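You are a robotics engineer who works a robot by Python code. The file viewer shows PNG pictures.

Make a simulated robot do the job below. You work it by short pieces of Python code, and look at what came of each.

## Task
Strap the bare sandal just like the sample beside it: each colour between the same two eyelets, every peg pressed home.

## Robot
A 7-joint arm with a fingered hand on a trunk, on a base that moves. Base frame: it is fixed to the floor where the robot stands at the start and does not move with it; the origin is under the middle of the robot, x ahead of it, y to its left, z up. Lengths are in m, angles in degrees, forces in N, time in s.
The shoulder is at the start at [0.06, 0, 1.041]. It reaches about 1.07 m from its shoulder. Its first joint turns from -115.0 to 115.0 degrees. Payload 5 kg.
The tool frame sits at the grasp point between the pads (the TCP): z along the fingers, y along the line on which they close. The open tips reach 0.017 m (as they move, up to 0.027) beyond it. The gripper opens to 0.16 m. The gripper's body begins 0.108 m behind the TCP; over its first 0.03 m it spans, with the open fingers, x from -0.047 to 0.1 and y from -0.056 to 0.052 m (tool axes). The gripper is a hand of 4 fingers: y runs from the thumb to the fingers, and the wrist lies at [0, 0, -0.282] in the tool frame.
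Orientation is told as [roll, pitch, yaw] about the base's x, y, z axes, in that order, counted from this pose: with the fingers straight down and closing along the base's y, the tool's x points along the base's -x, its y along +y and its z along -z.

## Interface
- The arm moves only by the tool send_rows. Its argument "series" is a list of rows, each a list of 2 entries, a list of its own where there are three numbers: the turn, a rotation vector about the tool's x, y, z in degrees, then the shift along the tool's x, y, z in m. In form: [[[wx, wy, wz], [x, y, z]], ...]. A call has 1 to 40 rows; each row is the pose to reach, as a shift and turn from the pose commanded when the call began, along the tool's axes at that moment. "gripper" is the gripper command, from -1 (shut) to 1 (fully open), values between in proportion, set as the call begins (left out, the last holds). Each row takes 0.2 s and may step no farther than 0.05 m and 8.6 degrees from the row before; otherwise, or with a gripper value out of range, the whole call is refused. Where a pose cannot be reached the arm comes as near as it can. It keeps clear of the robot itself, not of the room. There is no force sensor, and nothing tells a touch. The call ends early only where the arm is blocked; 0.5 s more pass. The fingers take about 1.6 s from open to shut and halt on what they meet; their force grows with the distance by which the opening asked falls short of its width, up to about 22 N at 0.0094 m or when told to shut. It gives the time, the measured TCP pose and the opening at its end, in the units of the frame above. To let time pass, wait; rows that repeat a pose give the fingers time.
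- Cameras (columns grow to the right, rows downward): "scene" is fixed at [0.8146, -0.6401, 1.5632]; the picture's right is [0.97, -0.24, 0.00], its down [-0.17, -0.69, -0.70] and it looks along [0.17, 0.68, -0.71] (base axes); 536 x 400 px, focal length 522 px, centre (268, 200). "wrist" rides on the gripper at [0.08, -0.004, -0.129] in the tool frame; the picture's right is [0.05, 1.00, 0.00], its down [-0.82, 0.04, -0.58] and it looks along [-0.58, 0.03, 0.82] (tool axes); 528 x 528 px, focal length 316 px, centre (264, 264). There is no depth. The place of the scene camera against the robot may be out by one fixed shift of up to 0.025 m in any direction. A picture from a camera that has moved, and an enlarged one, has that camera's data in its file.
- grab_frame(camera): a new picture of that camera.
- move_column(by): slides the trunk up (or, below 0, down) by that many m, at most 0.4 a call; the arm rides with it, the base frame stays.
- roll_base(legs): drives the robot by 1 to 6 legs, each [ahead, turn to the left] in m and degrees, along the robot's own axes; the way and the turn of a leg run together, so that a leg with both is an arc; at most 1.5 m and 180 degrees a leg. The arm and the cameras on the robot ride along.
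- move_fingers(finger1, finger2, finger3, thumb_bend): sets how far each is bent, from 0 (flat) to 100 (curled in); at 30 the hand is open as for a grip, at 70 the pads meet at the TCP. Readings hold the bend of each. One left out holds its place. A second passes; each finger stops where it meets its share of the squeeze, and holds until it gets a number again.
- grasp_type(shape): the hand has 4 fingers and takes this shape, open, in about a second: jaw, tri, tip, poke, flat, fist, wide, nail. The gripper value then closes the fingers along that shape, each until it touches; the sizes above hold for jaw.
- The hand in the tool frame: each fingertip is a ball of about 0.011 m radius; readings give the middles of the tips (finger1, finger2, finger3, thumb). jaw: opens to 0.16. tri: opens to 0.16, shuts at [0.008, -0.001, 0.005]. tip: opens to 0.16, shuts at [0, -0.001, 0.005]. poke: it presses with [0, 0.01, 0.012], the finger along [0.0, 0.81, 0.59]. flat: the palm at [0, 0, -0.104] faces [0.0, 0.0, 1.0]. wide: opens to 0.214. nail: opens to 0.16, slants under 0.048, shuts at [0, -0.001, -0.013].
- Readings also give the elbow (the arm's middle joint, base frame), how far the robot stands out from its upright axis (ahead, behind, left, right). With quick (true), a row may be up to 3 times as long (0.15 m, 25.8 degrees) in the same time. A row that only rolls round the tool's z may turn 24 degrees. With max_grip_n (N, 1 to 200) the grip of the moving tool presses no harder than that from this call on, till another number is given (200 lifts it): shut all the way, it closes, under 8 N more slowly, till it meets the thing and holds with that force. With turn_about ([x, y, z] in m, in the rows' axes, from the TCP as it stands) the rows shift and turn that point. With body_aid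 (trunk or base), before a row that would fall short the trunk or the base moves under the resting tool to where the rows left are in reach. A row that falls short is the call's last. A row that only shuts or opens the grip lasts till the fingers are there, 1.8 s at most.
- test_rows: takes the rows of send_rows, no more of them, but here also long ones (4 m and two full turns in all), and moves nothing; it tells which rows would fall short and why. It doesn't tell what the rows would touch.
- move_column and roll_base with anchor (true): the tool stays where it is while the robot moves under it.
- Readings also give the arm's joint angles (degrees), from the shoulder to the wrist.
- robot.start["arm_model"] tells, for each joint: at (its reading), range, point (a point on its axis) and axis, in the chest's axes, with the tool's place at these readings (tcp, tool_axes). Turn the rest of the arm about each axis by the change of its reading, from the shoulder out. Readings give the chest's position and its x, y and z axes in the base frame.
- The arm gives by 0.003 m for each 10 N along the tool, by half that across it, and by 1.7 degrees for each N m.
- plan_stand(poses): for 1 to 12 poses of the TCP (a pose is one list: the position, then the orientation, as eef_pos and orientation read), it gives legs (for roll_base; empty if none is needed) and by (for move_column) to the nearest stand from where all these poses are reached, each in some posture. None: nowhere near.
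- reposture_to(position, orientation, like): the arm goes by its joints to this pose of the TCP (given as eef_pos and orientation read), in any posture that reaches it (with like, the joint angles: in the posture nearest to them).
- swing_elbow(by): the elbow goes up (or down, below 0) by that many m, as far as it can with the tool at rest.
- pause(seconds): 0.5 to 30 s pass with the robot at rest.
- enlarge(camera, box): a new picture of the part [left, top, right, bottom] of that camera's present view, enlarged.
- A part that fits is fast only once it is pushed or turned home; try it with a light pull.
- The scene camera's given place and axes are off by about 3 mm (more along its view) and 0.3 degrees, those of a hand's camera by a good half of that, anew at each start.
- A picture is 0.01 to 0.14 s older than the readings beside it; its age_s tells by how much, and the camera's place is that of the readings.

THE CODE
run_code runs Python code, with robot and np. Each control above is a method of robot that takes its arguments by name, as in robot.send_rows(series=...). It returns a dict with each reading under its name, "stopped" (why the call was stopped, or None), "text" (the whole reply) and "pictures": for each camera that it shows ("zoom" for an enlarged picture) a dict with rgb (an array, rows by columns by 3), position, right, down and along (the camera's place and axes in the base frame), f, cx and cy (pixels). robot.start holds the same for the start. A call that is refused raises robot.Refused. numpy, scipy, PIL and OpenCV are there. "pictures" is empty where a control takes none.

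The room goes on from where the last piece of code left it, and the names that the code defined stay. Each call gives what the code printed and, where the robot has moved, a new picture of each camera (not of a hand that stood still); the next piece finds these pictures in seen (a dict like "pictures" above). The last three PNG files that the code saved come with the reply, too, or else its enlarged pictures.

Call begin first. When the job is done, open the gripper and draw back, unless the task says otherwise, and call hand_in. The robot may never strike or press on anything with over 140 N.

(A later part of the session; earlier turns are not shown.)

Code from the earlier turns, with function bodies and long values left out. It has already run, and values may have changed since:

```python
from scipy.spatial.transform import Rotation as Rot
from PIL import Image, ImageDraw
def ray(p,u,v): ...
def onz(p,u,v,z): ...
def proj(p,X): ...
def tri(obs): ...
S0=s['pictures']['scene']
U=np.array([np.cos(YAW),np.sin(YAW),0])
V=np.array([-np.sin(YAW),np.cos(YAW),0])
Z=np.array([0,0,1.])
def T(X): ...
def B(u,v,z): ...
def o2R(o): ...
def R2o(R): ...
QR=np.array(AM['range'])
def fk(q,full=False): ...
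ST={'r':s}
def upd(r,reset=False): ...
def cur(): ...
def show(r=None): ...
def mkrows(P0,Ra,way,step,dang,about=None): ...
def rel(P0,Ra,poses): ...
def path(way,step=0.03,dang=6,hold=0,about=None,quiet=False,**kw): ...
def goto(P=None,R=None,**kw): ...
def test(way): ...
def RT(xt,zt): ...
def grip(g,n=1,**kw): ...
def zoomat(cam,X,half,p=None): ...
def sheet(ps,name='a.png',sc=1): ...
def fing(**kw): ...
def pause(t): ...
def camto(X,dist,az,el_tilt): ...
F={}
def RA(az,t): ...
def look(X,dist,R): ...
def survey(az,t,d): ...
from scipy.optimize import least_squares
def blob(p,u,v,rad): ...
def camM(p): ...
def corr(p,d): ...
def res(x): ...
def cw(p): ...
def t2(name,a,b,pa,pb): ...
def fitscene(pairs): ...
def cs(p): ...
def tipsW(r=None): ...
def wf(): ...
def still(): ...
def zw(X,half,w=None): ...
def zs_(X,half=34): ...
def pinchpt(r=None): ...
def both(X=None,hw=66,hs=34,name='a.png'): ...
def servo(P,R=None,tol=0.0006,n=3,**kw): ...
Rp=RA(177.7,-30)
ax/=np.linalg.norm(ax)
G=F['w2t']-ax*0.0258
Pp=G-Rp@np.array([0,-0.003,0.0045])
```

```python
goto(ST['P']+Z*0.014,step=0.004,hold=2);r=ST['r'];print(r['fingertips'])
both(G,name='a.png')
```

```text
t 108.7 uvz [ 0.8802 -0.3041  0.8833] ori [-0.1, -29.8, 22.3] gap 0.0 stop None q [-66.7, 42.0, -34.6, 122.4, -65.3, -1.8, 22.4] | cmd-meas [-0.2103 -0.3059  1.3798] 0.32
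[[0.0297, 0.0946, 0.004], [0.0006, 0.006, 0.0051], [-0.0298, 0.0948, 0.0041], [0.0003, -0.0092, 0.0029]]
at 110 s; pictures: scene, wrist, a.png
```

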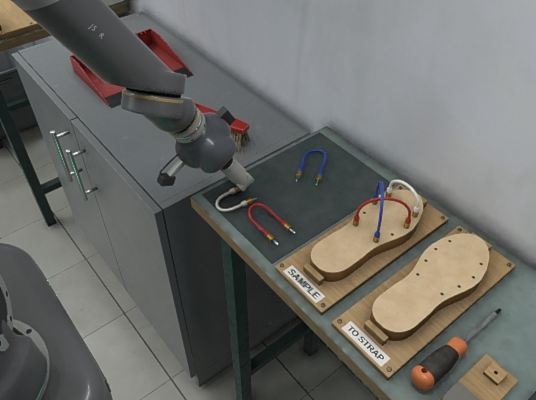

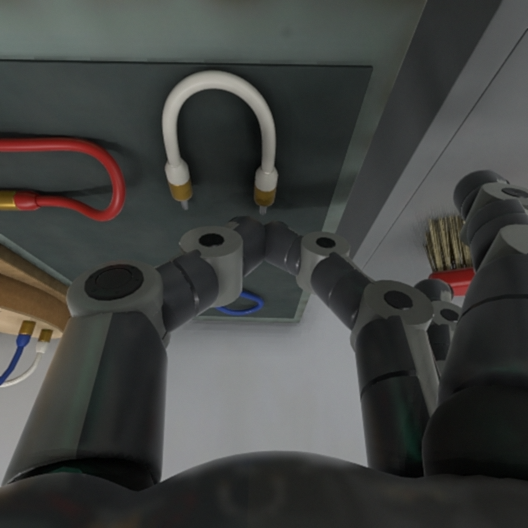

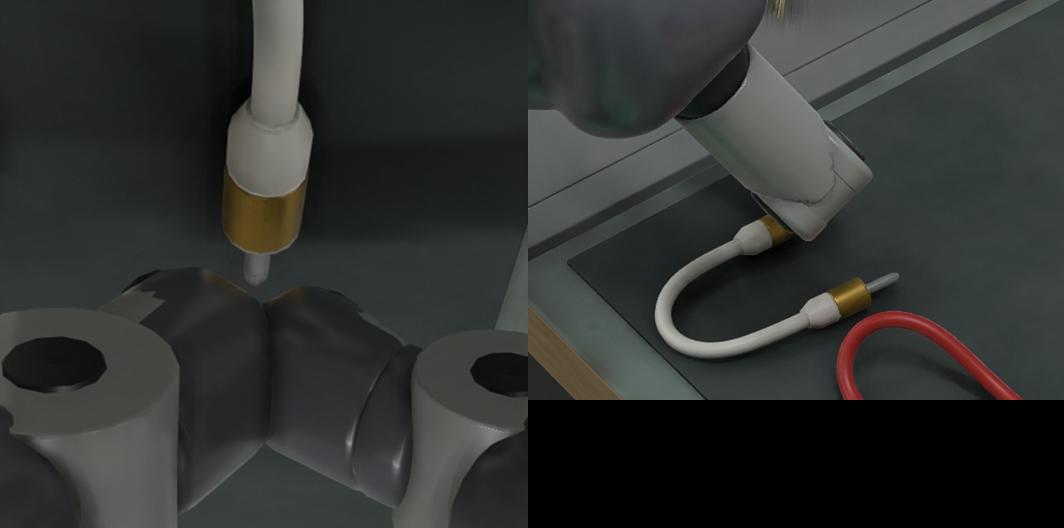

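```python
goto(ST['P']+Z*0.05,step=0.02)
goto(B(0.885,-0.303,0.95),RA(178,0))
upd(robot.grasp_type(shape='nail'));grip(-0.78,n=8,max_grip_n=200)
r=upd(robot.swing_elbow(by=0.2),True);show();print(r['elbow'])
goto(B(0.885,-0.305,0.93),RA(178,0),hold=2)
Xw=B(0.875,-0.325,0.859)
a=zw(Xw,66);b=zs_(Xw,34);sheet([a,b])
```

```text
t 112.1 uvz [ 0.8812 -0.3047  0.9351] ori [-0.3, -29.7, 22.5] gap 0.0 stop None q [-52.9, 30.2, -18.9, 123.3, -66.6, 12.2, 8.5] | cmd-meas [-1.1698  0.2413 -0.4202] 0.48
t 113.6 uvz [ 0.8857 -0.303   0.9503] ori [-0.2, -0.1, 22.5] gap 0.0 stop None q [-11.7, 37.0, 20.5, 99.8, -31.7, 54.1, -61.9] | cmd-meas [-0.7058 -0.0242 -0.3   ] 0.22
grip -0.78 gap 0.0187 bend [2.0, 71.0, 1.0, 56.0] tips [[0.03, 0.125, -0.0152], [0.0, 0.0191, -0.0123], [-0.0306, 0.1252, -0.0144], [-0.0007, -0.0219, -0.0138]] None
t 120.0 uvz [ 0.8856 -0.3024  0.9498] ori [0.1, 0.3, 22.4] gap 0.0187 stop None q [-20.7, 35.7, 8.4, 99.6, -20.7, 52.8, -69.6] | cmd-meas [0. 0. 0.] 0.0
[0.7597, -0.1622, 1.4796]
t 120.8 uvz [ 0.8868 -0.305   0.9306] ori [-0.3, -0.2, 22.4] gap 0.0187 stop None q [-20.9, 37.4, 8.0, 100.1, -20.8, 50.0, -68.1] | cmd-meas [-1.7632 -0.0038 -0.6   ] 0.37
at 121 s; pictures: scene, wrist, a.png
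```

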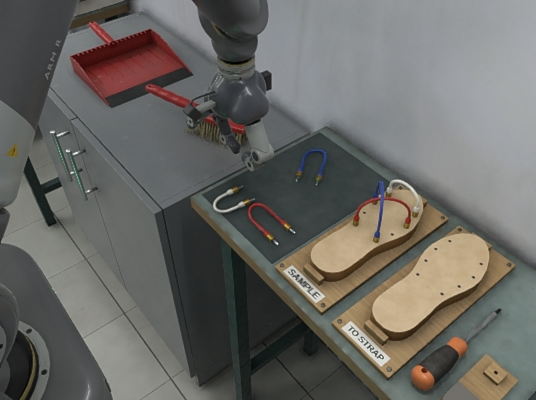

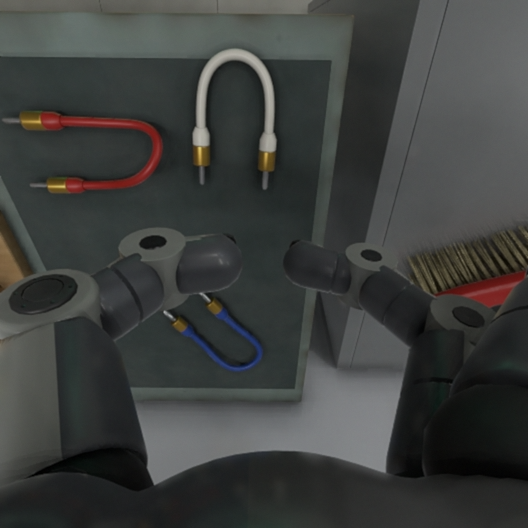

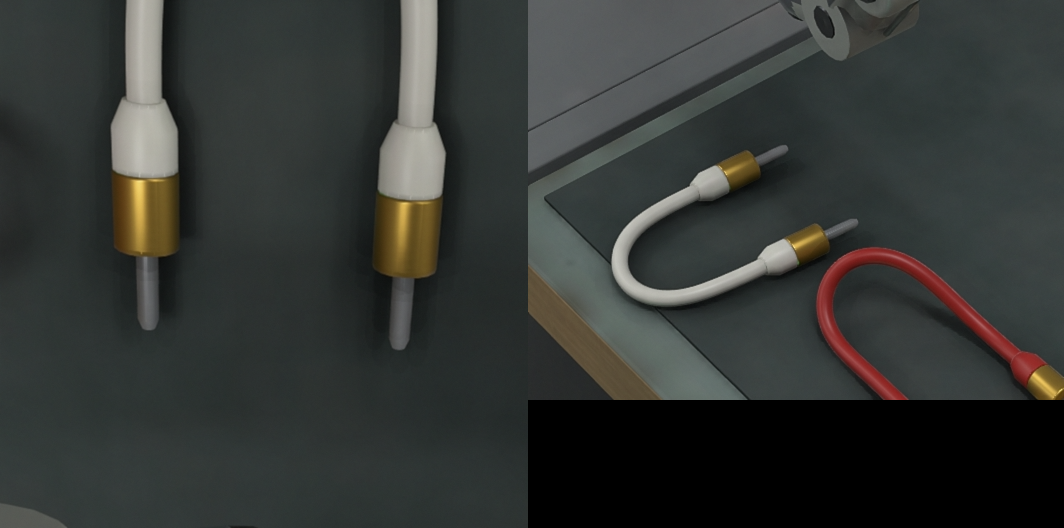

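```python
goto(B(0.87,-0.36,1.05),RA(140,0))
goto(B(0.86,-0.44,1.20),RA(51,-15),hold=2)
grip(-0.87,n=6)
a=zs_(pinchpt(),34);Pn=cur();tn=np.array(ST['r']['fingertips'])
grip(-0.3,n=4);upd(robot.grasp_type(shape='tip'));grip(-0.87,n=10)
b=zs_(pinchpt(),34);Pt=cur();tt=np.array(ST['r']['fingertips'])
def mark(p,pts,col=(255,255,0),r=2):
    im=Image.fromarray(p['rgb'].copy());d=ImageDraw.Draw(im)
    for X in pts:
        c=proj(p,X);d.ellipse([c[0]-r,c[1]-r,c[0]+r,c[1]+r],outline=col)
    return np.array(im)
def circ(P,R,c,rad): return [P+R@(c+rad*np.array([0,np.cos(a),np.sin(a)])) for a in np.linspace(0,2*np.pi,24)]
Image.fromarray(mark(a,circ(*Pn,tn[1],0.011)+circ(*Pn,tn[3],0.012),r=1)).resize((1072,800),Image.LANCZOS).save('a.png')
Image.fromarray(mark(b,circ(*Pt,tt[1],0.011)+circ(*Pt,tt[3],0.012),r=1)).resize((1072,800),Image.LANCZOS).save('b.png')
```

```text
t 122.7 uvz [ 0.8701 -0.3623  1.0508] ori [0.1, -0.4, -15.4] gap 0.0187 stop None q [-22.2, 22.0, 0.4, 104.5, -17.5, 62.5, -44.2] | cmd-meas [-0.0805  2.3412 -0.8   ] 0.42
t 126.3 uvz [ 0.8593 -0.4406  1.1997] ori [0.5, -15.1, -104.7] gap 0.0187 stop None q [-32.1, 18.7, -16.7, 88.3, -36.3, 103.7, 22.8] | cmd-meas [0.6557 0.6388 0.3   ] 0.5
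grip -0.87 gap 0.0106 bend [1.0, 72.0, 2.0, 58.0] tips [[0.03, 0.125, -0.0152], [-0.0001, 0.0169, -0.0119], [-0.0288, 0.1237, -0.0139], [-0.0003, -0.0173, -0.0138]] None
grip -0.3 gap 0.0537 bend [1.0, 59.0, 2.0, 45.0] tips [[0.03, 0.125, -0.0152], [-0.0001, 0.0385, -0.0056], [-0.0288, 0.1237, -0.0139], [0.0003, -0.04, -0.009]] None
grip -0.87 gap 0.0096 bend [2.0, 67.0, 2.0, 68.0] tips [[0.0303, 0.1235, -0.015], [0.0004, 0.0165, 0.0055], [-0.0299, 0.1253, -0.0151], [-0.0003, -0.0172, 0.0042]] None
at 136 s; pictures: scene, wrist, a.png, b.png
```

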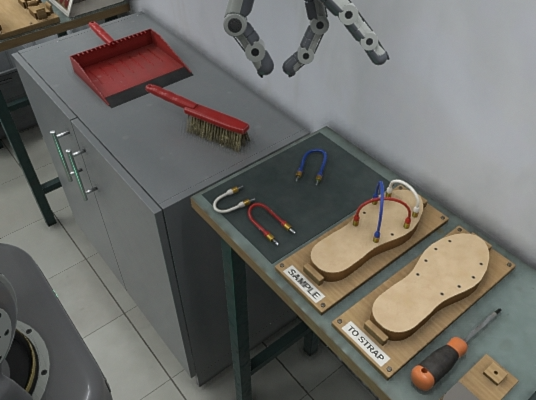

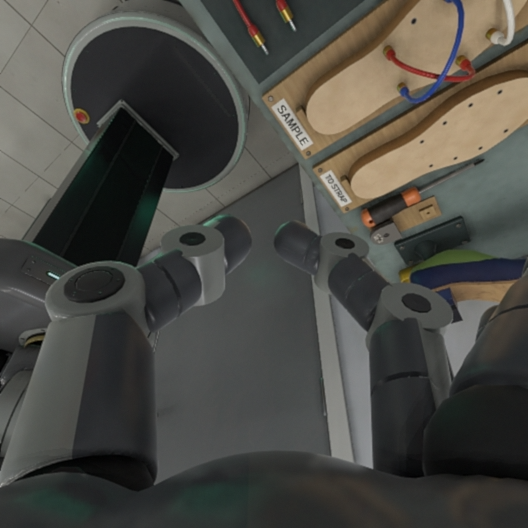

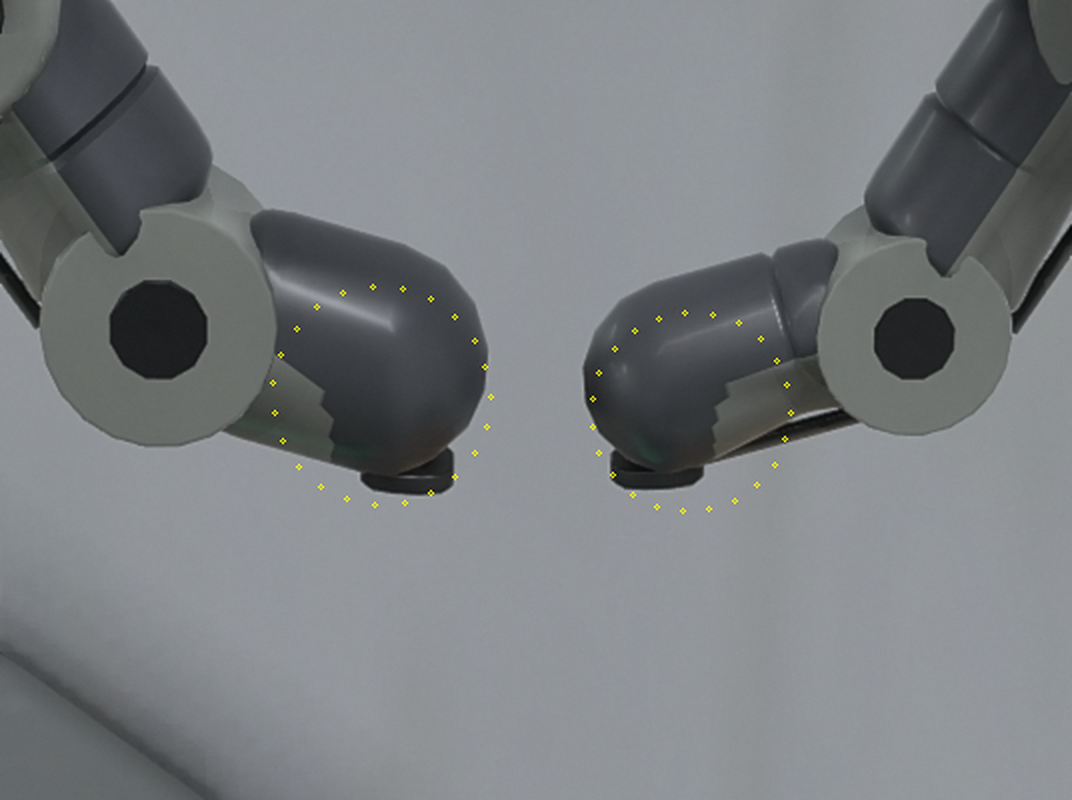

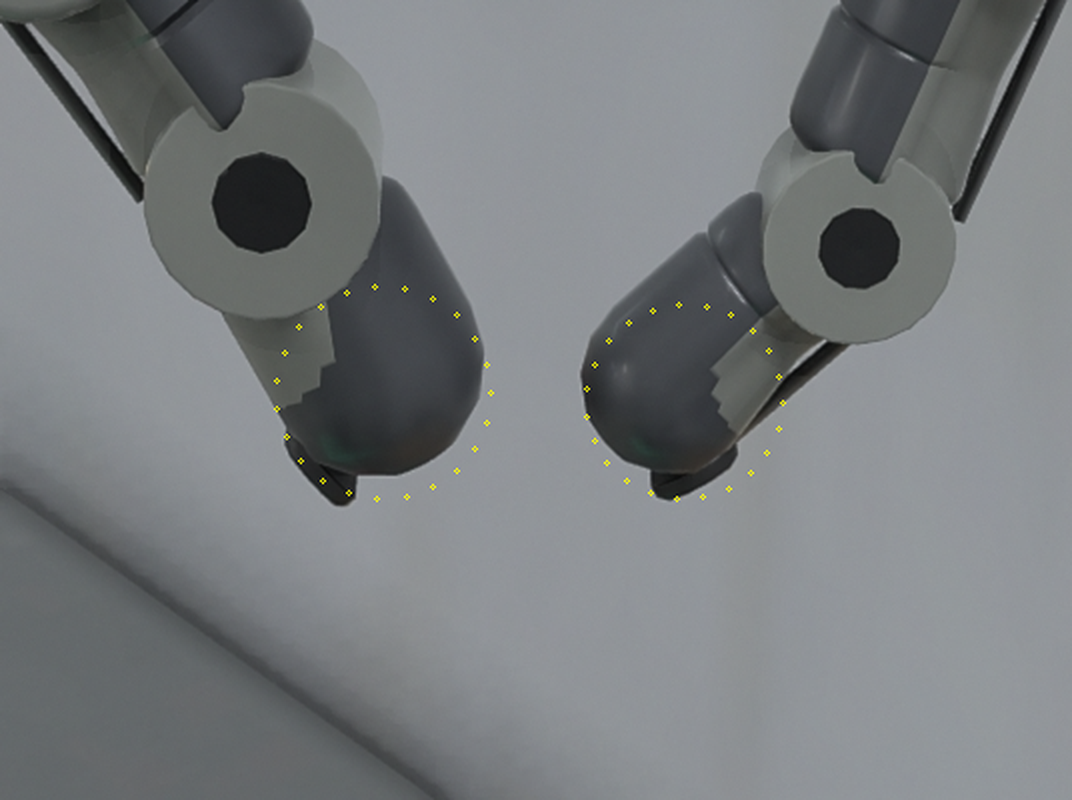

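```python
goto(B(0.87,-0.36,1.08),RA(140,0))
goto(B(0.84,-0.28,0.98),RA(178,0),hold=2)
grip(-0.81,n=5)
Xc=B(0.77,-0.24,0.83)
a=zw(Xc,66);b=zs_(Xc,50);sheet([a,b])
```

```text
t 139.3 uvz [ 0.8683 -0.3595  1.0803] ori [0.2, -0.4, -15.6] gap 0.0096 stop None q [-21.9, 19.7, 1.0, 102.9, -18.9, 67.0, -45.2] | cmd-meas [ 1.721  -0.4578 -0.3   ] 0.46
t 141.2 uvz [ 0.8407 -0.2798  0.9798] ori [-0.4, -0.2, 22.7] gap 0.0096 stop None q [-25.4, 29.5, 8.0, 104.9, -20.1, 53.6, -66.0] | cmd-meas [-0.657  -0.1916  0.2   ] 0.49
grip -0.81 gap 0.0138 bend [2.0, 66.0, 2.0, 67.0] tips [[0.03, 0.1247, -0.0145], [0.0004, 0.0179, 0.0067], [-0.0299, 0.1253, -0.0151], [-0.0004, -0.0202, 0.0041]] None
at 143 s; pictures: scene, wrist, a.png
```

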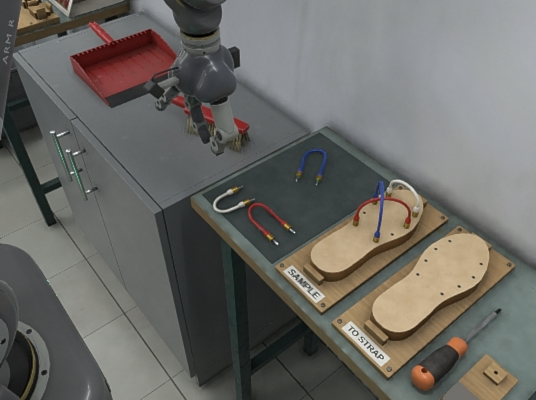

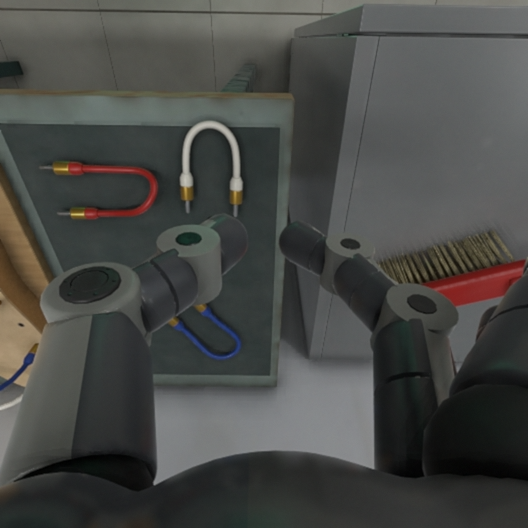

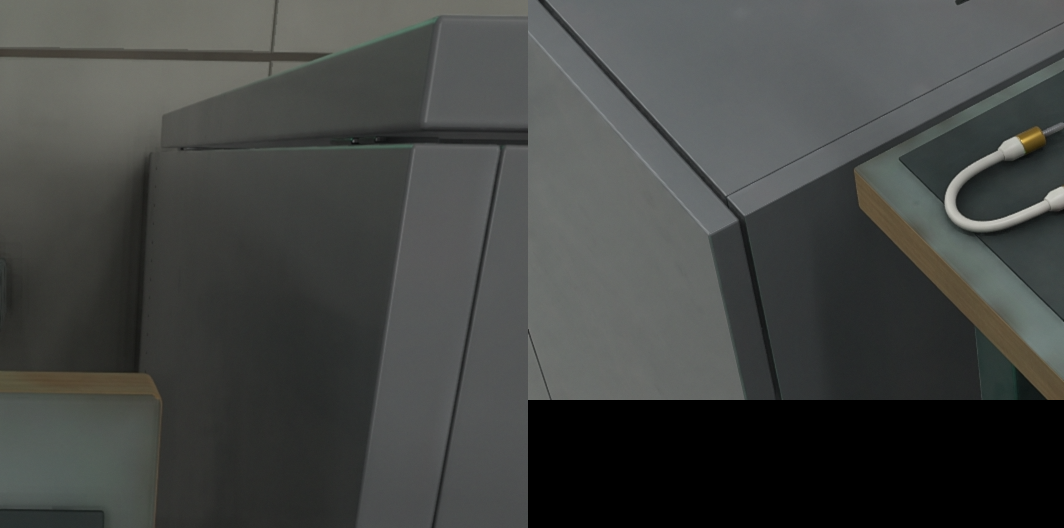

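```python
def t3(name,a,b,pa,pb):
    X,e=tri([(a,*pa),(b,pb[0]-528,pb[1])]);print(name,T(X),e*1000);return X
t3('cab',a,b,(413,146),(745,216));t3('door',a,b,(438,18),(710,235));t3('table',a,b,(161,399),(855,170));t3('mat',a,b,(103,511),(899,158))
Xw=B(0.875,-0.325,0.859)
a=zw(Xw,44);b=zs_(Xw,34);sheet([a,b])
```

```text
cab [ 0.7567 -0.2076  0.8013] [0.521 0.521]
door [ 0.737  -0.2061  0.7991] [0.4712 0.4712]
table [ 0.7958 -0.2581  0.8495] [0.3605 0.3605]
mat [ 0.8147 -0.2681  0.8536] [0.0911 0.0911]
at 143 s; pictures: a.png
```

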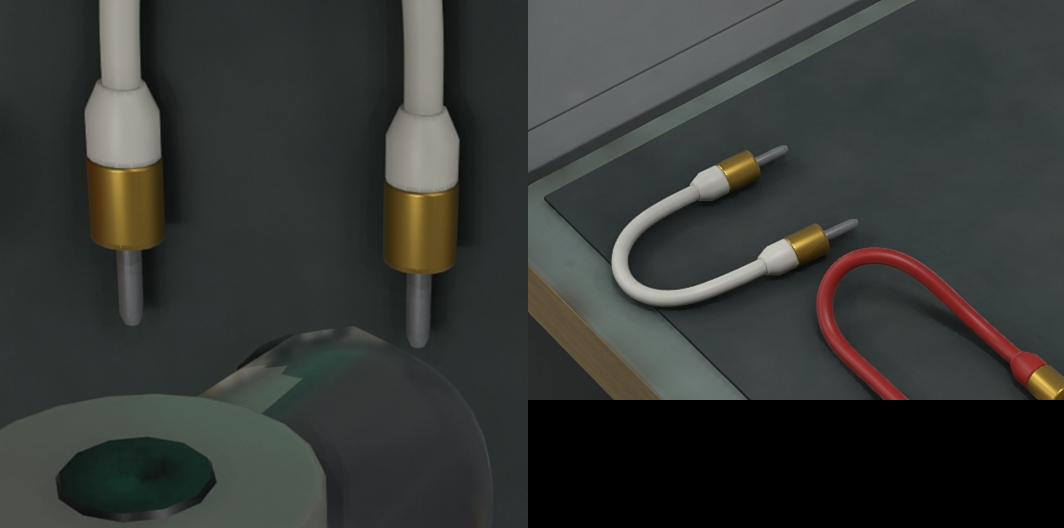

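```python
F['w2t']=t3('w2t',a,b,(418,347),(788,148));F['w2b']=t3('w2b',a,b,(423,110),(697,191))
F['w1t']=t3('w1t',a,b,(132,324),(857,222));F['w1b']=t3('w1b',a,b,(121,88),(764,263))
def chest(r=None):
    r=r or ST['r'];return np.array(r['chest position']),np.array(r['chest axes']).T
def ik(P,R,qi,C=None,wel=0.02):
    Cp,Cr=C or chest()
    Pl=Cr.T@(P-Cp);Rl=Cr.T@R
    def f(q):
        p,Rq,ps,axs=fk(q,True)
        sh=ps[1];wr=ps[5];n=np.cross(wr-sh,Z);n/=np.linalg.norm(n)
        return np.r_[(p-Pl)*10,Rot.from_matrix(Rq@Rl.T).as_rotvec()*2,wel*10*((ps[3]-sh)@n)]
    so=least_squares(f,np.clip(qi,QR[:,0]+1,QR[:,1]-1),bounds=(QR[:,0],QR[:,1]))
    return so.x.round(1),round(np.linalg.norm(so.fun[:6]),4)
def iks(P,R,C=None):
    out=[]
    for j5,j6,j7 in [(0,60,0),(0,60,-120),(0,60,120),(120,60,0),(-120,60,0),(0,-60,0),(120,-60,100),(-120,-60,-100),(120,-60,-100),(-120,-60,100),(120,60,-100),(-120,60,100)]:
        q,e=ik(P,R,np.array([0,30,0,100,j5,j6,j7.real]),C)
        if e<0.003 and not any(np.abs(q-o).max()<15 for o in out): out.append(q)
    return out
print(iks(B(0.87,-0.303,0.87),RA(178,-60)))
print(iks(B(1.06,-0.715,0.91),RA(0,30)))
print(iks(B(1.06,-0.715,0.91),RA(0,0)))
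print(ST['r']['joint angles'])
```

```text
w2t [ 0.888  -0.3035  0.8586] [0.045 0.045]
w2b [ 0.8523 -0.3017  0.8591] [0.1697 0.1697]
w1t [ 0.8851 -0.345   0.8585] [0.0822 0.0822]
w1b [ 0.8499 -0.342   0.8596] [0.1159 0.1159]
[array([ -47.9,   50.5,   -0. ,  130.4, -150.3,   71.2,   71.1]), array([-47.9,  50.4,   0. , 130.4,  69.1, -71.2, -69.5]), array([  9.9,  81.5,  55.9, 130.4, 164. , 123.4,   1.5])]
[array([ 16.3,  42.5,   0. , 101.2,  45. ,  12.6,  25. ]), array([  16.3,   42.5,   -0. ,  101.2, -128.7,  -12.6, -148.7]), array([ 30.3,  44. ,  18.2, 101.2, 164. ,  -9.3, -90.5])]
[array([ 13. ,  55.6,   0. ,  67.8, -18.1,  66.4,  58.8]), array([  13. ,   55.5,    0. ,   67.8, -161.9,  -66.4,  -84.9]), array([ 32.6,  61.1,  36.7,  67.8, 164. , -73.1, -63.5])]
[-25.3, 29.5, 8.0, 104.9, -20.1, 53.6, -66.0]
at 143 s; pictures: none, as the robot has not moved
```

```python
ax=F['w2t']-F['w2b'];ax[2]=0;ax/=np.linalg.norm(ax);azp=np.degrees(np.arctan2(T(ax)[1],T(ax)[0]));print(azp)
Rp=RA(180+azp,-60)
G=F['w2t']-ax*0.0235;G[2]=0.8656
Pp=G-Rp@np.array([0,-0.0005,0.0045]);print(T(Pp))
test([(Pp+[0,0,0.08],Rp)])
goto(Pp+[0,0,0.08],Rp,hold=2);print(ST['r']['elbow'])
```

```text
-2.959462803647056
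[ 0.8606 -0.3016  0.8679]
every row is in reach
fingertips at the last pose, as now bent (base frame): [[0.837, 0.187, 0.929], [0.907, 0.1, 0.945], [0.864, 0.198, 0.981], [0.919, 0.064, 0.946]]
t 147.6 uvz [ 0.86   -0.302   0.9499] ori [-0.8, -60.2, 22.2] gap 0.0138 stop None q [-91.8, 49.4, -43.7, 135.3, 60.0, -35.9, -62.5] | cmd-meas [ 0.6353  0.4241 -2.05  ] 0.45
[0.4719, -0.0559, 1.4206]
at 148 s; pictures: scene, wrist
```

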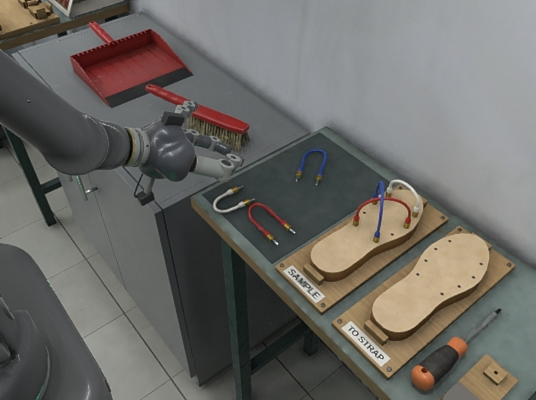

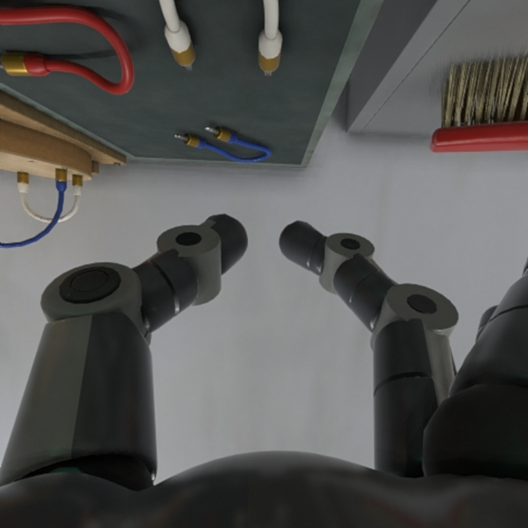

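```python
Ph=Pp+[0,0,0.20]
goto(Ph,Rp)
q,e=ik(Ph,Rp,np.array([-47.9,40,0,130,-150,60,71]));print(q,e)
r=upd(robot.reposture_to(position=Ph.tolist(),orientation=R2o(Rp).tolist(),like=q.tolist()),True);show()
goto(Pp+[0,0,0.025],Rp,step=0.02,hold=2);servo(Pp+[0,0,0.025],Rp);print(ST['r']['elbow'])
both(G)
```

```text
t 149.0 uvz [ 0.8628 -0.3029  1.0675] ori [-0.8, -60.1, 22.1] gap 0.0138 stop None q [-102.1, 30.4, -58.0, 137.3, 74.2, -29.7, -95.4] | cmd-meas [-2.1695  1.2627  0.35  ] 0.43
[ -49.6   17.    -0.   137.6 -125.6   55.3   47.9] 0.0
t 155.8 uvz [ 0.8604 -0.3009  1.0679] ori [-0.2, -60.0, 21.7] gap 0.0139 stop None q [-48.2, 17.3, 1.6, 137.5, -125.8, 55.9, 47.4] | cmd-meas [0. 0. 0.] 0.0
t 158.0 uvz [ 0.8591 -0.305   0.8936] ori [-0.2, -60.0, 21.6] gap 0.0139 stop None q [-49.0, 46.5, 0.6, 132.4, -146.3, 70.3, 69.2] | cmd-meas [ 1.5568  3.4108 -0.75  ] 0.15
t 160.4 uvz [ 0.8598 -0.3028  0.8918] ori [0.6, -59.9, 21.3] gap 0.0139 stop None q [-48.8, 46.7, 0.7, 132.7, -147.2, 70.5, 70.0] | cmd-meas [-0.4307  0.9627  1.1   ] 0.47
[0.6708, -0.0527, 1.4266]
at 160 s; pictures: scene, wrist, a.png
```

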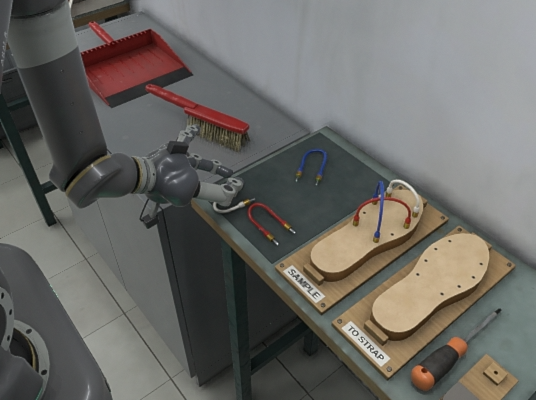

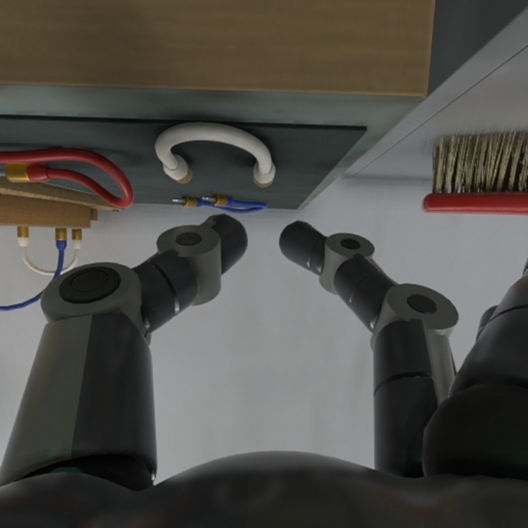

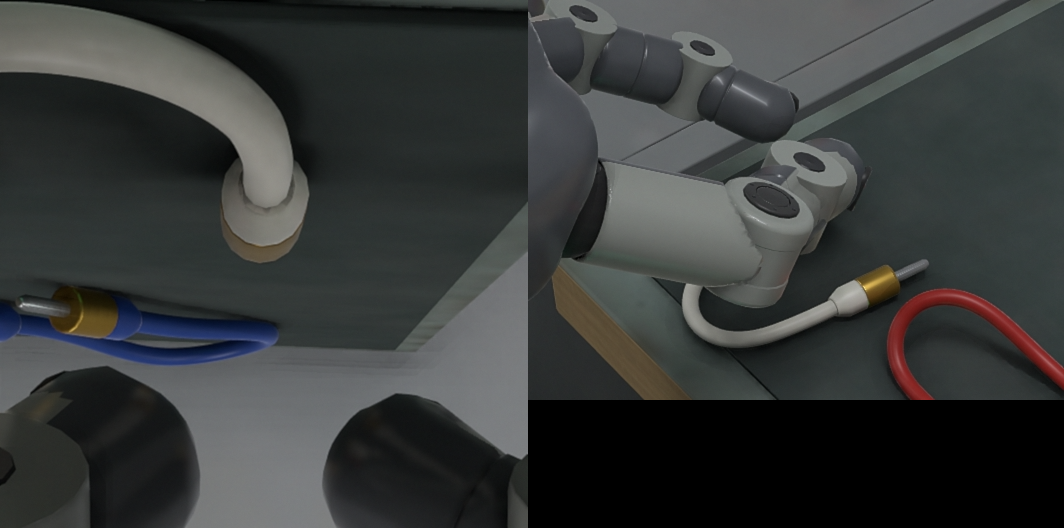

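```python
goto(ST['P']-Z*0.019+U*0.001,step=0.005,hold=2)
def stepdown(n,dz=0.001):
    for i in range(n):
        goto(ST['P']-Z*dz,hold=2,quiet=True);r=ST['r']
        print(T(ST['P']),T(r['eef_pos']),round((r['eef_pos'][2]-ST['P'][2])*1000,1),r['orientation'],(np.array(r['fingertips'])[[1,3]]*1000).round(1).tolist())
both(G,name='a.png')
stepdown(5)
both(G,name='b.png')
```

```text
t 161.9 uvz [ 0.8606 -0.3016  0.8731] ori [0.5, -59.9, 21.3] gap 0.0139 stop None q [-48.9, 50.0, 0.6, 131.1, -148.4, 71.7, 71.1] | cmd-meas [-0.2348 -0.3193  0.8   ] 0.39
[ 0.8604 -0.3019  0.8729] [ 0.8598 -0.3018  0.8724] -0.5 [0.5, -59.9, 21.3] [[0.4, 17.9, 6.7], [-0.4, -20.2, 4.1]]
[ 0.8604 -0.3019  0.8719] [ 0.8616 -0.3021  0.8711] -0.8 [0.5, -59.9, 21.3] [[0.4, 17.9, 6.7], [-0.4, -20.2, 4.1]]
[ 0.8604 -0.3019  0.8709] [ 0.8617 -0.3027  0.8697] -1.2 [0.6, -59.9, 21.3] [[0.4, 17.9, 6.7], [-0.4, -20.2, 4.1]]
[ 0.8604 -0.3019  0.8699] [ 0.8611 -0.3006  0.8687] -1.2 [0.6, -59.9, 21.3] [[0.4, 17.9, 6.7], [-0.4, -20.2, 4.1]]
[ 0.8604 -0.3019  0.8689] [ 0.8609 -0.3007  0.8687] -0.2 [0.6, -59.9, 21.3] [[0.4, 17.9, 6.7], [-0.4, -20.2, 4.1]]
at 165 s; pictures: scene, wrist, a.png, b.png
```

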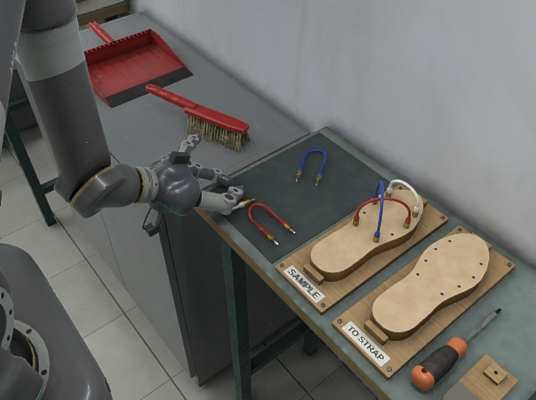

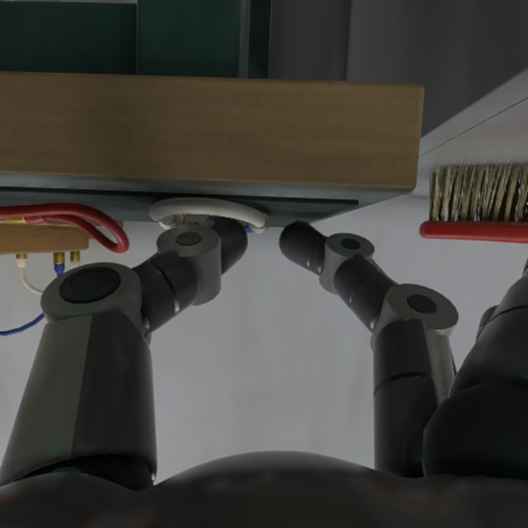

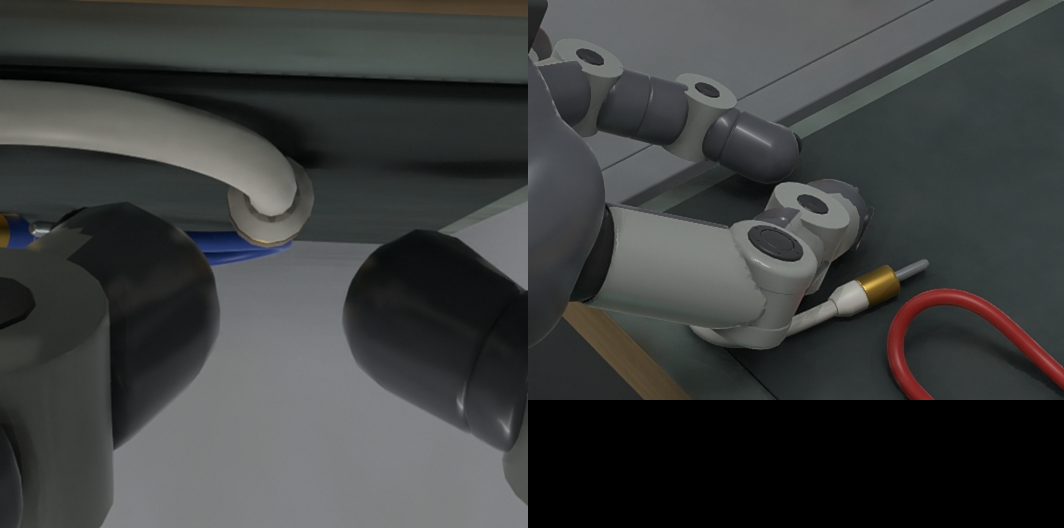

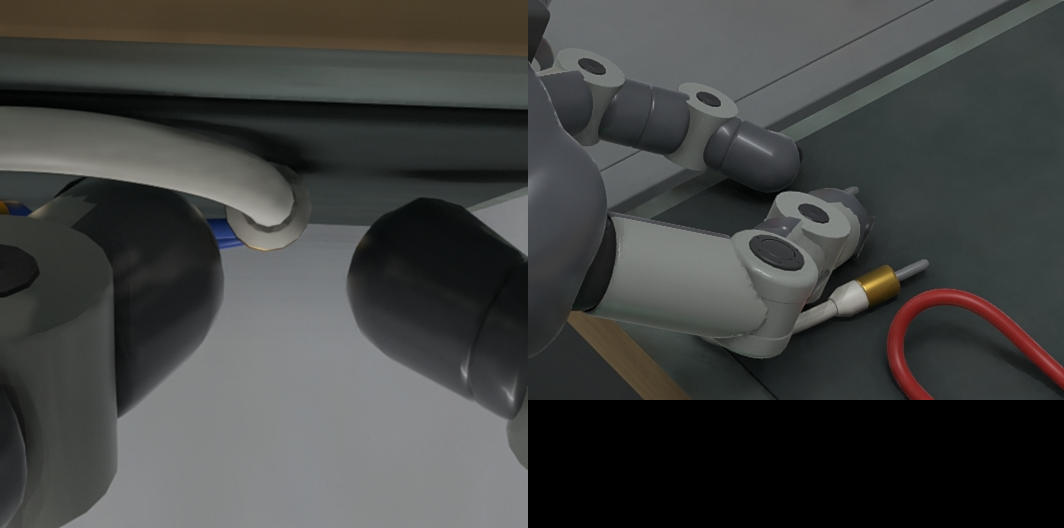

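```python
def rotabout(axis,deg,C):
    Rr=Rot.from_rotvec(np.array(axis)/np.linalg.norm(axis)*np.radians(deg)).as_matrix()
    return C+Rr@(ST['P']-C),Rr@ST['R']
P,R=rotabout(ax,-3.5,ST['P']+ST['R']@np.array([0,-0.018,0.004]))
goto(P-V*0.0015,R,hold=2)
stepdown(3,0.0008)
both(G,name='b.png',hw=44)
```

```text
t 166.1 uvz [ 0.8602 -0.3038  0.8685] ori [-6.9, -59.7, 27.9] gap 0.0139 stop None q [-50.1, 51.1, 0.2, 129.7, -145.2, 71.3, 66.9] | cmd-meas [ 0.2271  0.477  -0.7025] 0.41
[ 0.8604 -0.3033  0.867 ] [ 0.8601 -0.3041  0.8683] 1.3 [-6.8, -60.0, 27.6] [[0.4, 17.9, 6.7], [-0.4, -20.2, 4.1]]
[ 0.8604 -0.3033  0.8662] [ 0.8605 -0.3038  0.8681] 1.9 [-6.6, -59.9, 27.5] [[0.4, 17.9, 6.7], [-0.4, -20.2, 4.1]]
[ 0.8604 -0.3033  0.8654] [ 0.8604 -0.304   0.868 ] 2.6 [-6.4, -59.9, 27.5] [[0.4, 17.9, 6.7], [-0.4, -20.2, 4.1]]
at 168 s; pictures: scene, wrist, b.png
```

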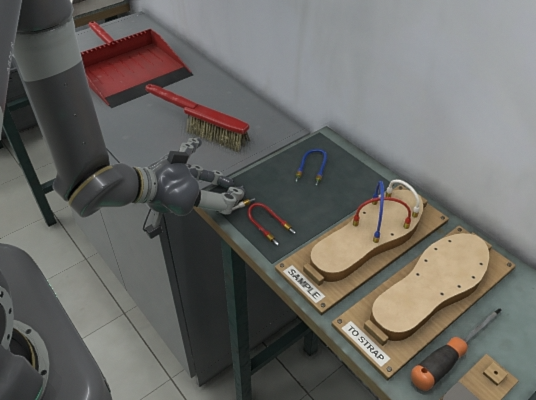

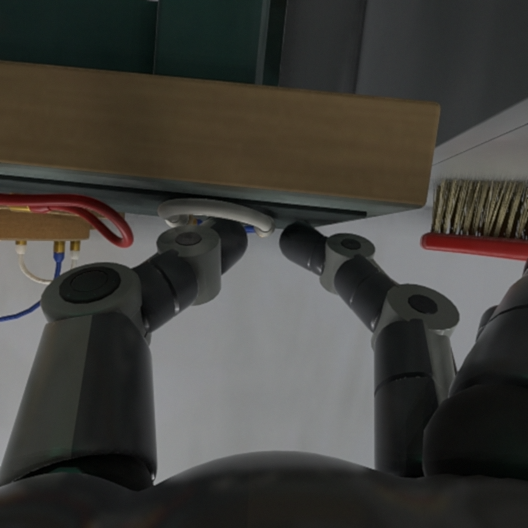

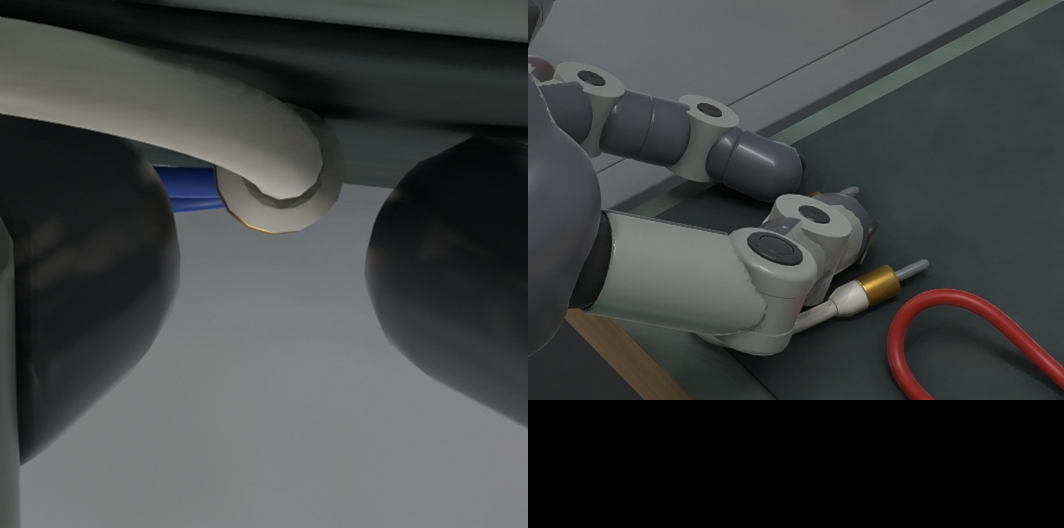

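```python
goto(ST['P']+Z*0.001,hold=1)
grip(-0.9,n=5,max_grip_n=6)
both(G,name='a.png',hw=44)
grip(-0.97,n=6);show()
both(G,name='b.png',hw=44)
```

```text
t 168.7 uvz [ 0.8605 -0.3039  0.8681] ori [-6.5, -60.0, 27.6] gap 0.0144 stop None q [-50.0, 51.2, 0.1, 129.7, -145.8, 71.5, 67.3] | cmd-meas [-0.0459  0.6014 -1.7025] 0.5
grip -0.9 gap 0.009 bend [14.0, 70.0, 15.0, 68.0] tips [[0.0296, 0.1102, -0.0035], [-0.0001, 0.0117, 0.0054], [-0.0301, 0.1104, -0.0028], [0.0004, -0.0149, 0.0032]] None
grip -0.97 gap 0.0069 bend [27.0, 70.0, 26.0, 69.0] tips [[0.0293, 0.0945, 0.0033], [0.0003, 0.0115, 0.0047], [-0.0303, 0.0954, 0.0042], [-0.0003, -0.014, 0.0029]] None
t 171.8 uvz [ 0.8607 -0.3036  0.8666] ori [-7.0, -59.7, 27.7] gap 0.0069 stop None q [-50.0, 51.3, 0.1, 129.6, -145.4, 71.3, 67.0] | cmd-meas [-0.3028  0.2789 -0.2025] 0.22
at 173 s; pictures: scene, wrist, a.png, b.png
```

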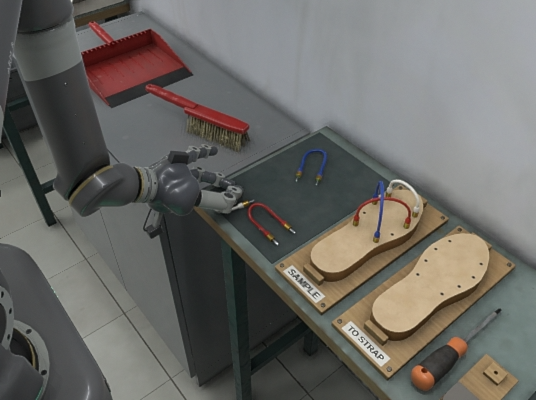

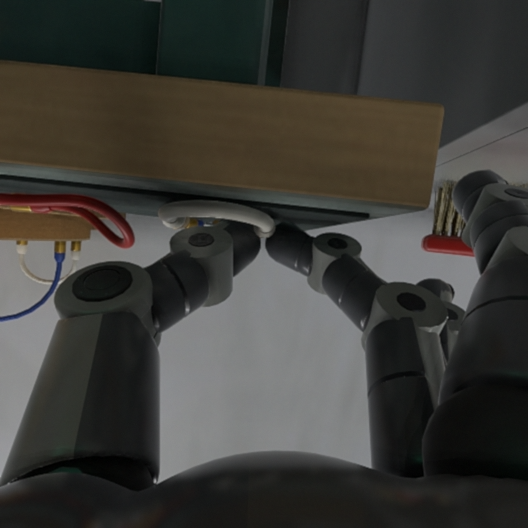

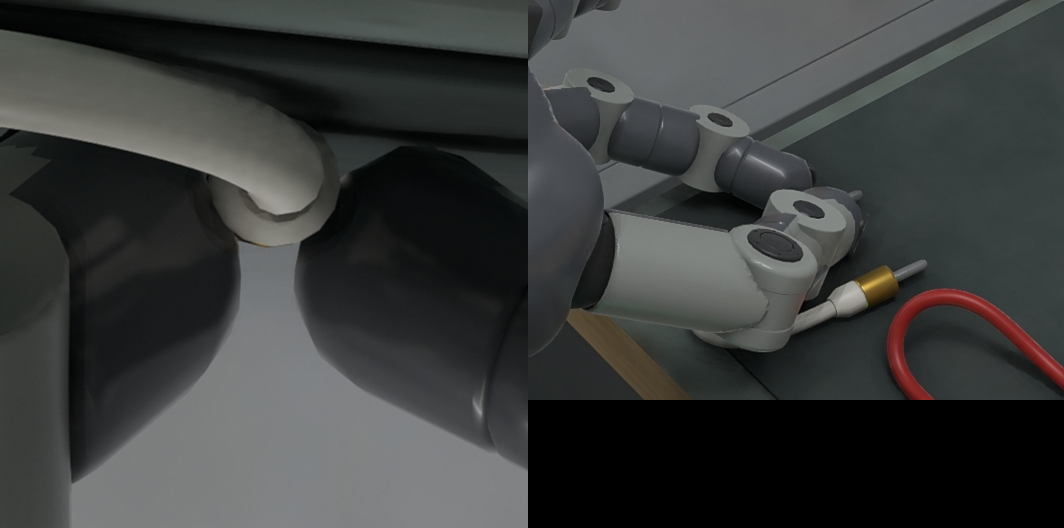

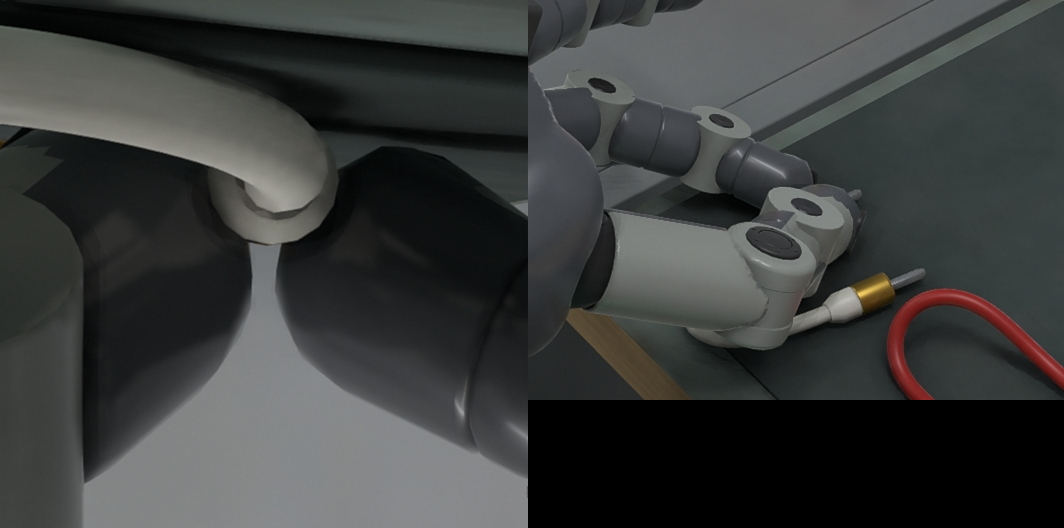

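```python
goto(ST['P']+Z*0.010,step=0.002,hold=2);r=ST['r'];print(r['bend'],r['fingertips'])
both(name='a.png',hw=44)
```

```text
t 174.6 uvz [ 0.8605 -0.3031  0.8756] ori [-6.9, -59.7, 27.7] gap 0.0 stop None q [-49.9, 49.7, 0.2, 130.3, -144.8, 70.7, 66.4] | cmd-meas [-0.0632 -0.1599  0.7975] 0.27
[8.0, 71.0, 9.0, 70.0] [[0.0306, 0.1182, -0.0087], [-0.0005, 0.0089, 0.006], [-0.0306, 0.1168, -0.0081], [-0.0005, -0.0097, 0.0046]]
at 175 s; pictures: scene, wrist, a.png
```

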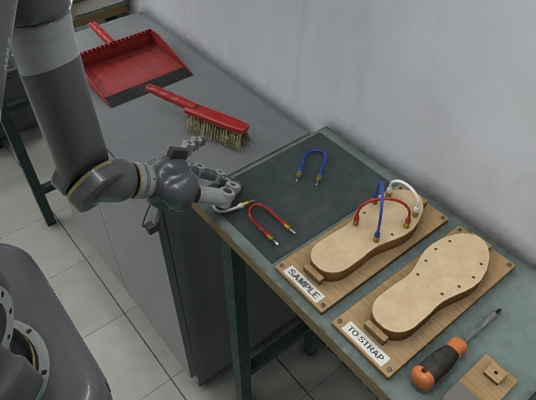

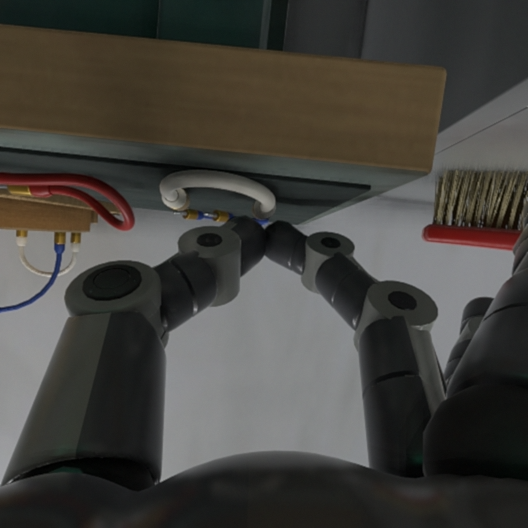

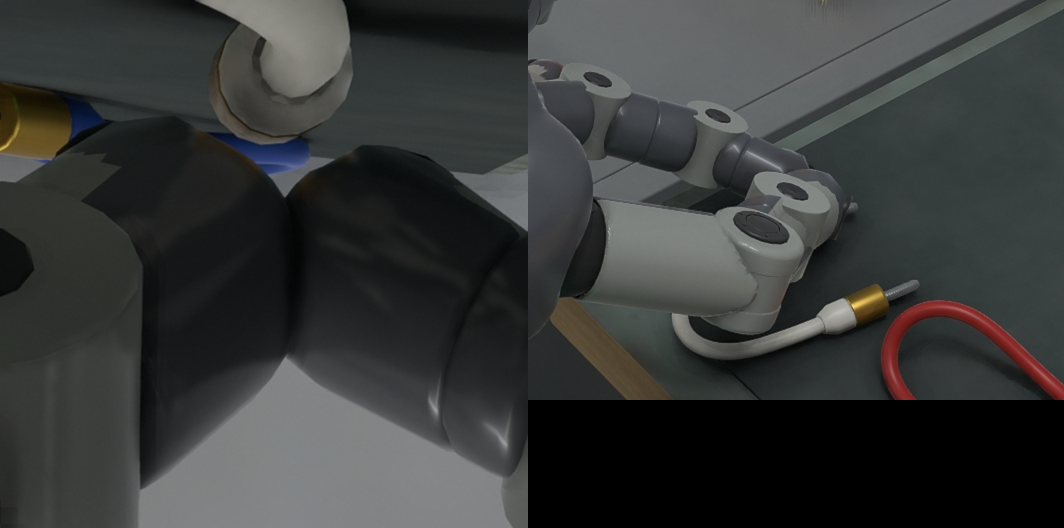

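```python
goto(ST['P']+Z*0.08,step=0.02)
goto(B(0.87,-0.303,1.0),RA(150,-35));goto(B(0.87,-0.303,0.97),RA(177,0));print(ST['r']['elbow'])
upd(robot.grasp_type(shape='nail'));grip(-0.8,n=10,max_grip_n=200)
goto(B(0.865,-0.303,0.92),RA(177,0),hold=2)
Xw=B(0.865,-0.323,0.859)
a=zw(Xw,55);b=zs_(Xw,34);sheet([a,b])
```

```text
t 175.9 uvz [ 0.861  -0.3026  0.9552] ori [-6.9, -59.6, 27.7] gap 0.0 stop None q [-49.0, 36.2, 1.2, 134.9, -138.3, 65.3, 58.9] | cmd-meas [-0.6265 -0.6725  1.1975] 0.35
t 177.8 uvz [ 0.8705 -0.3042  1.0007] ori [0.4, -34.9, -5.9] gap 0.0 stop None q [-34.3, 27.1, 11.8, 115.4, -74.8, 53.4, 17.6] | cmd-meas [-0.5346  1.1941 -0.7   ] 0.38
t 180.0 uvz [ 0.8701 -0.303   0.9695] ori [0.0, 0.0, 21.5] gap 0.0 stop None q [-2.7, 36.1, 32.9, 102.3, -40.3, 57.2, -55.0] | cmd-meas [-0.0889  0.0019  0.5   ] 0.0
[0.8008, -0.2132, 1.484]
grip -0.8 gap 0.0163 bend [3.0, 71.0, 2.0, 56.0] tips [[0.0298, 0.1214, -0.0109], [-0.0002, 0.0178, -0.012], [-0.0301, 0.1232, -0.0129], [0.0003, -0.0217, -0.014]] None
t 186.7 uvz [ 0.8636 -0.3027  0.921 ] ori [0.0, 0.0, 21.4] gap 0.0163 stop None q [-4.6, 40.2, 30.4, 104.1, -41.7, 50.6, -50.1] | cmd-meas [ 1.3662 -0.3024 -1.    ] 0.1
at 187 s; pictures: scene, wrist, a.png
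```

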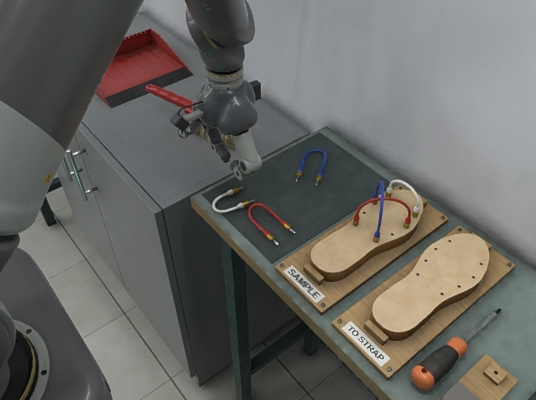

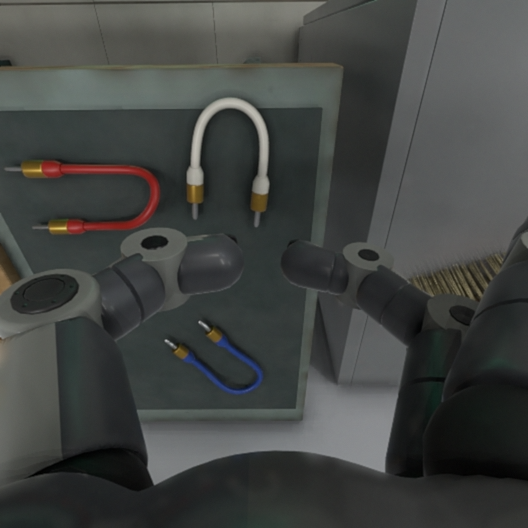

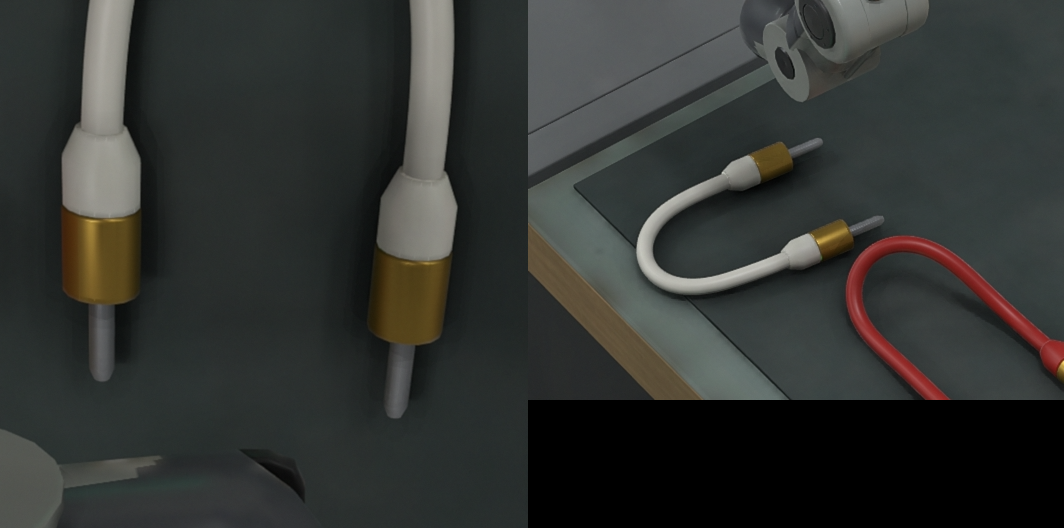

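```python
F['w2t']=t3('w2t',a,b,(395,417),(822,141));F['w2b']=t3('w2b',a,b,(426,176),(727,182))
ax=F['w2t']-F['w2b'];ax[2]=0;ax/=np.linalg.norm(ax);azp=np.degrees(np.arctan2(T(ax)[1],T(ax)[0]));print(azp)
Rp=Rot.from_rotvec(ax*np.radians(-7)).as_matrix()@RA(180+azp,0)
G=F['w2t']-ax*0.022;G[2]=0.8588
Pp=G-Rp@np.array([0,-0.0015,-0.003]);print(T(Pp))
goto(Pp+[0,0,0.02],Rp,step=0.02,hold=2);servo(Pp+[0,0,0.012],Rp,step=0.005)
both(G,name='a.png',hw=44)
```

```text
w2t [ 0.8883 -0.3058  0.858 ] [0.0831 0.0831]
w2b [ 0.8532 -0.3011  0.8571] [0.2192 0.2192]
-7.507128588528083
[ 0.8666 -0.3018  0.8556]
t 187.9 uvz [ 0.8661 -0.3027  0.8752] ori [-7.1, 0.2, 17.0] gap 0.0163 stop None q [-13.0, 46.6, 23.9, 98.7, -46.2, 54.5, -42.5] | cmd-meas [0.5635 0.9361 0.4396] 0.22
t 190.1 uvz [ 0.8686 -0.3027  0.8689] ori [-7.0, 0.2, 17.1] gap 0.0163 stop None q [-13.1, 47.2, 23.6, 98.5, -46.3, 54.0, -42.3] | cmd-meas [-1.1751  0.8017  0.6582] 0.32
at 190 s; pictures: scene, wrist, a.png
```

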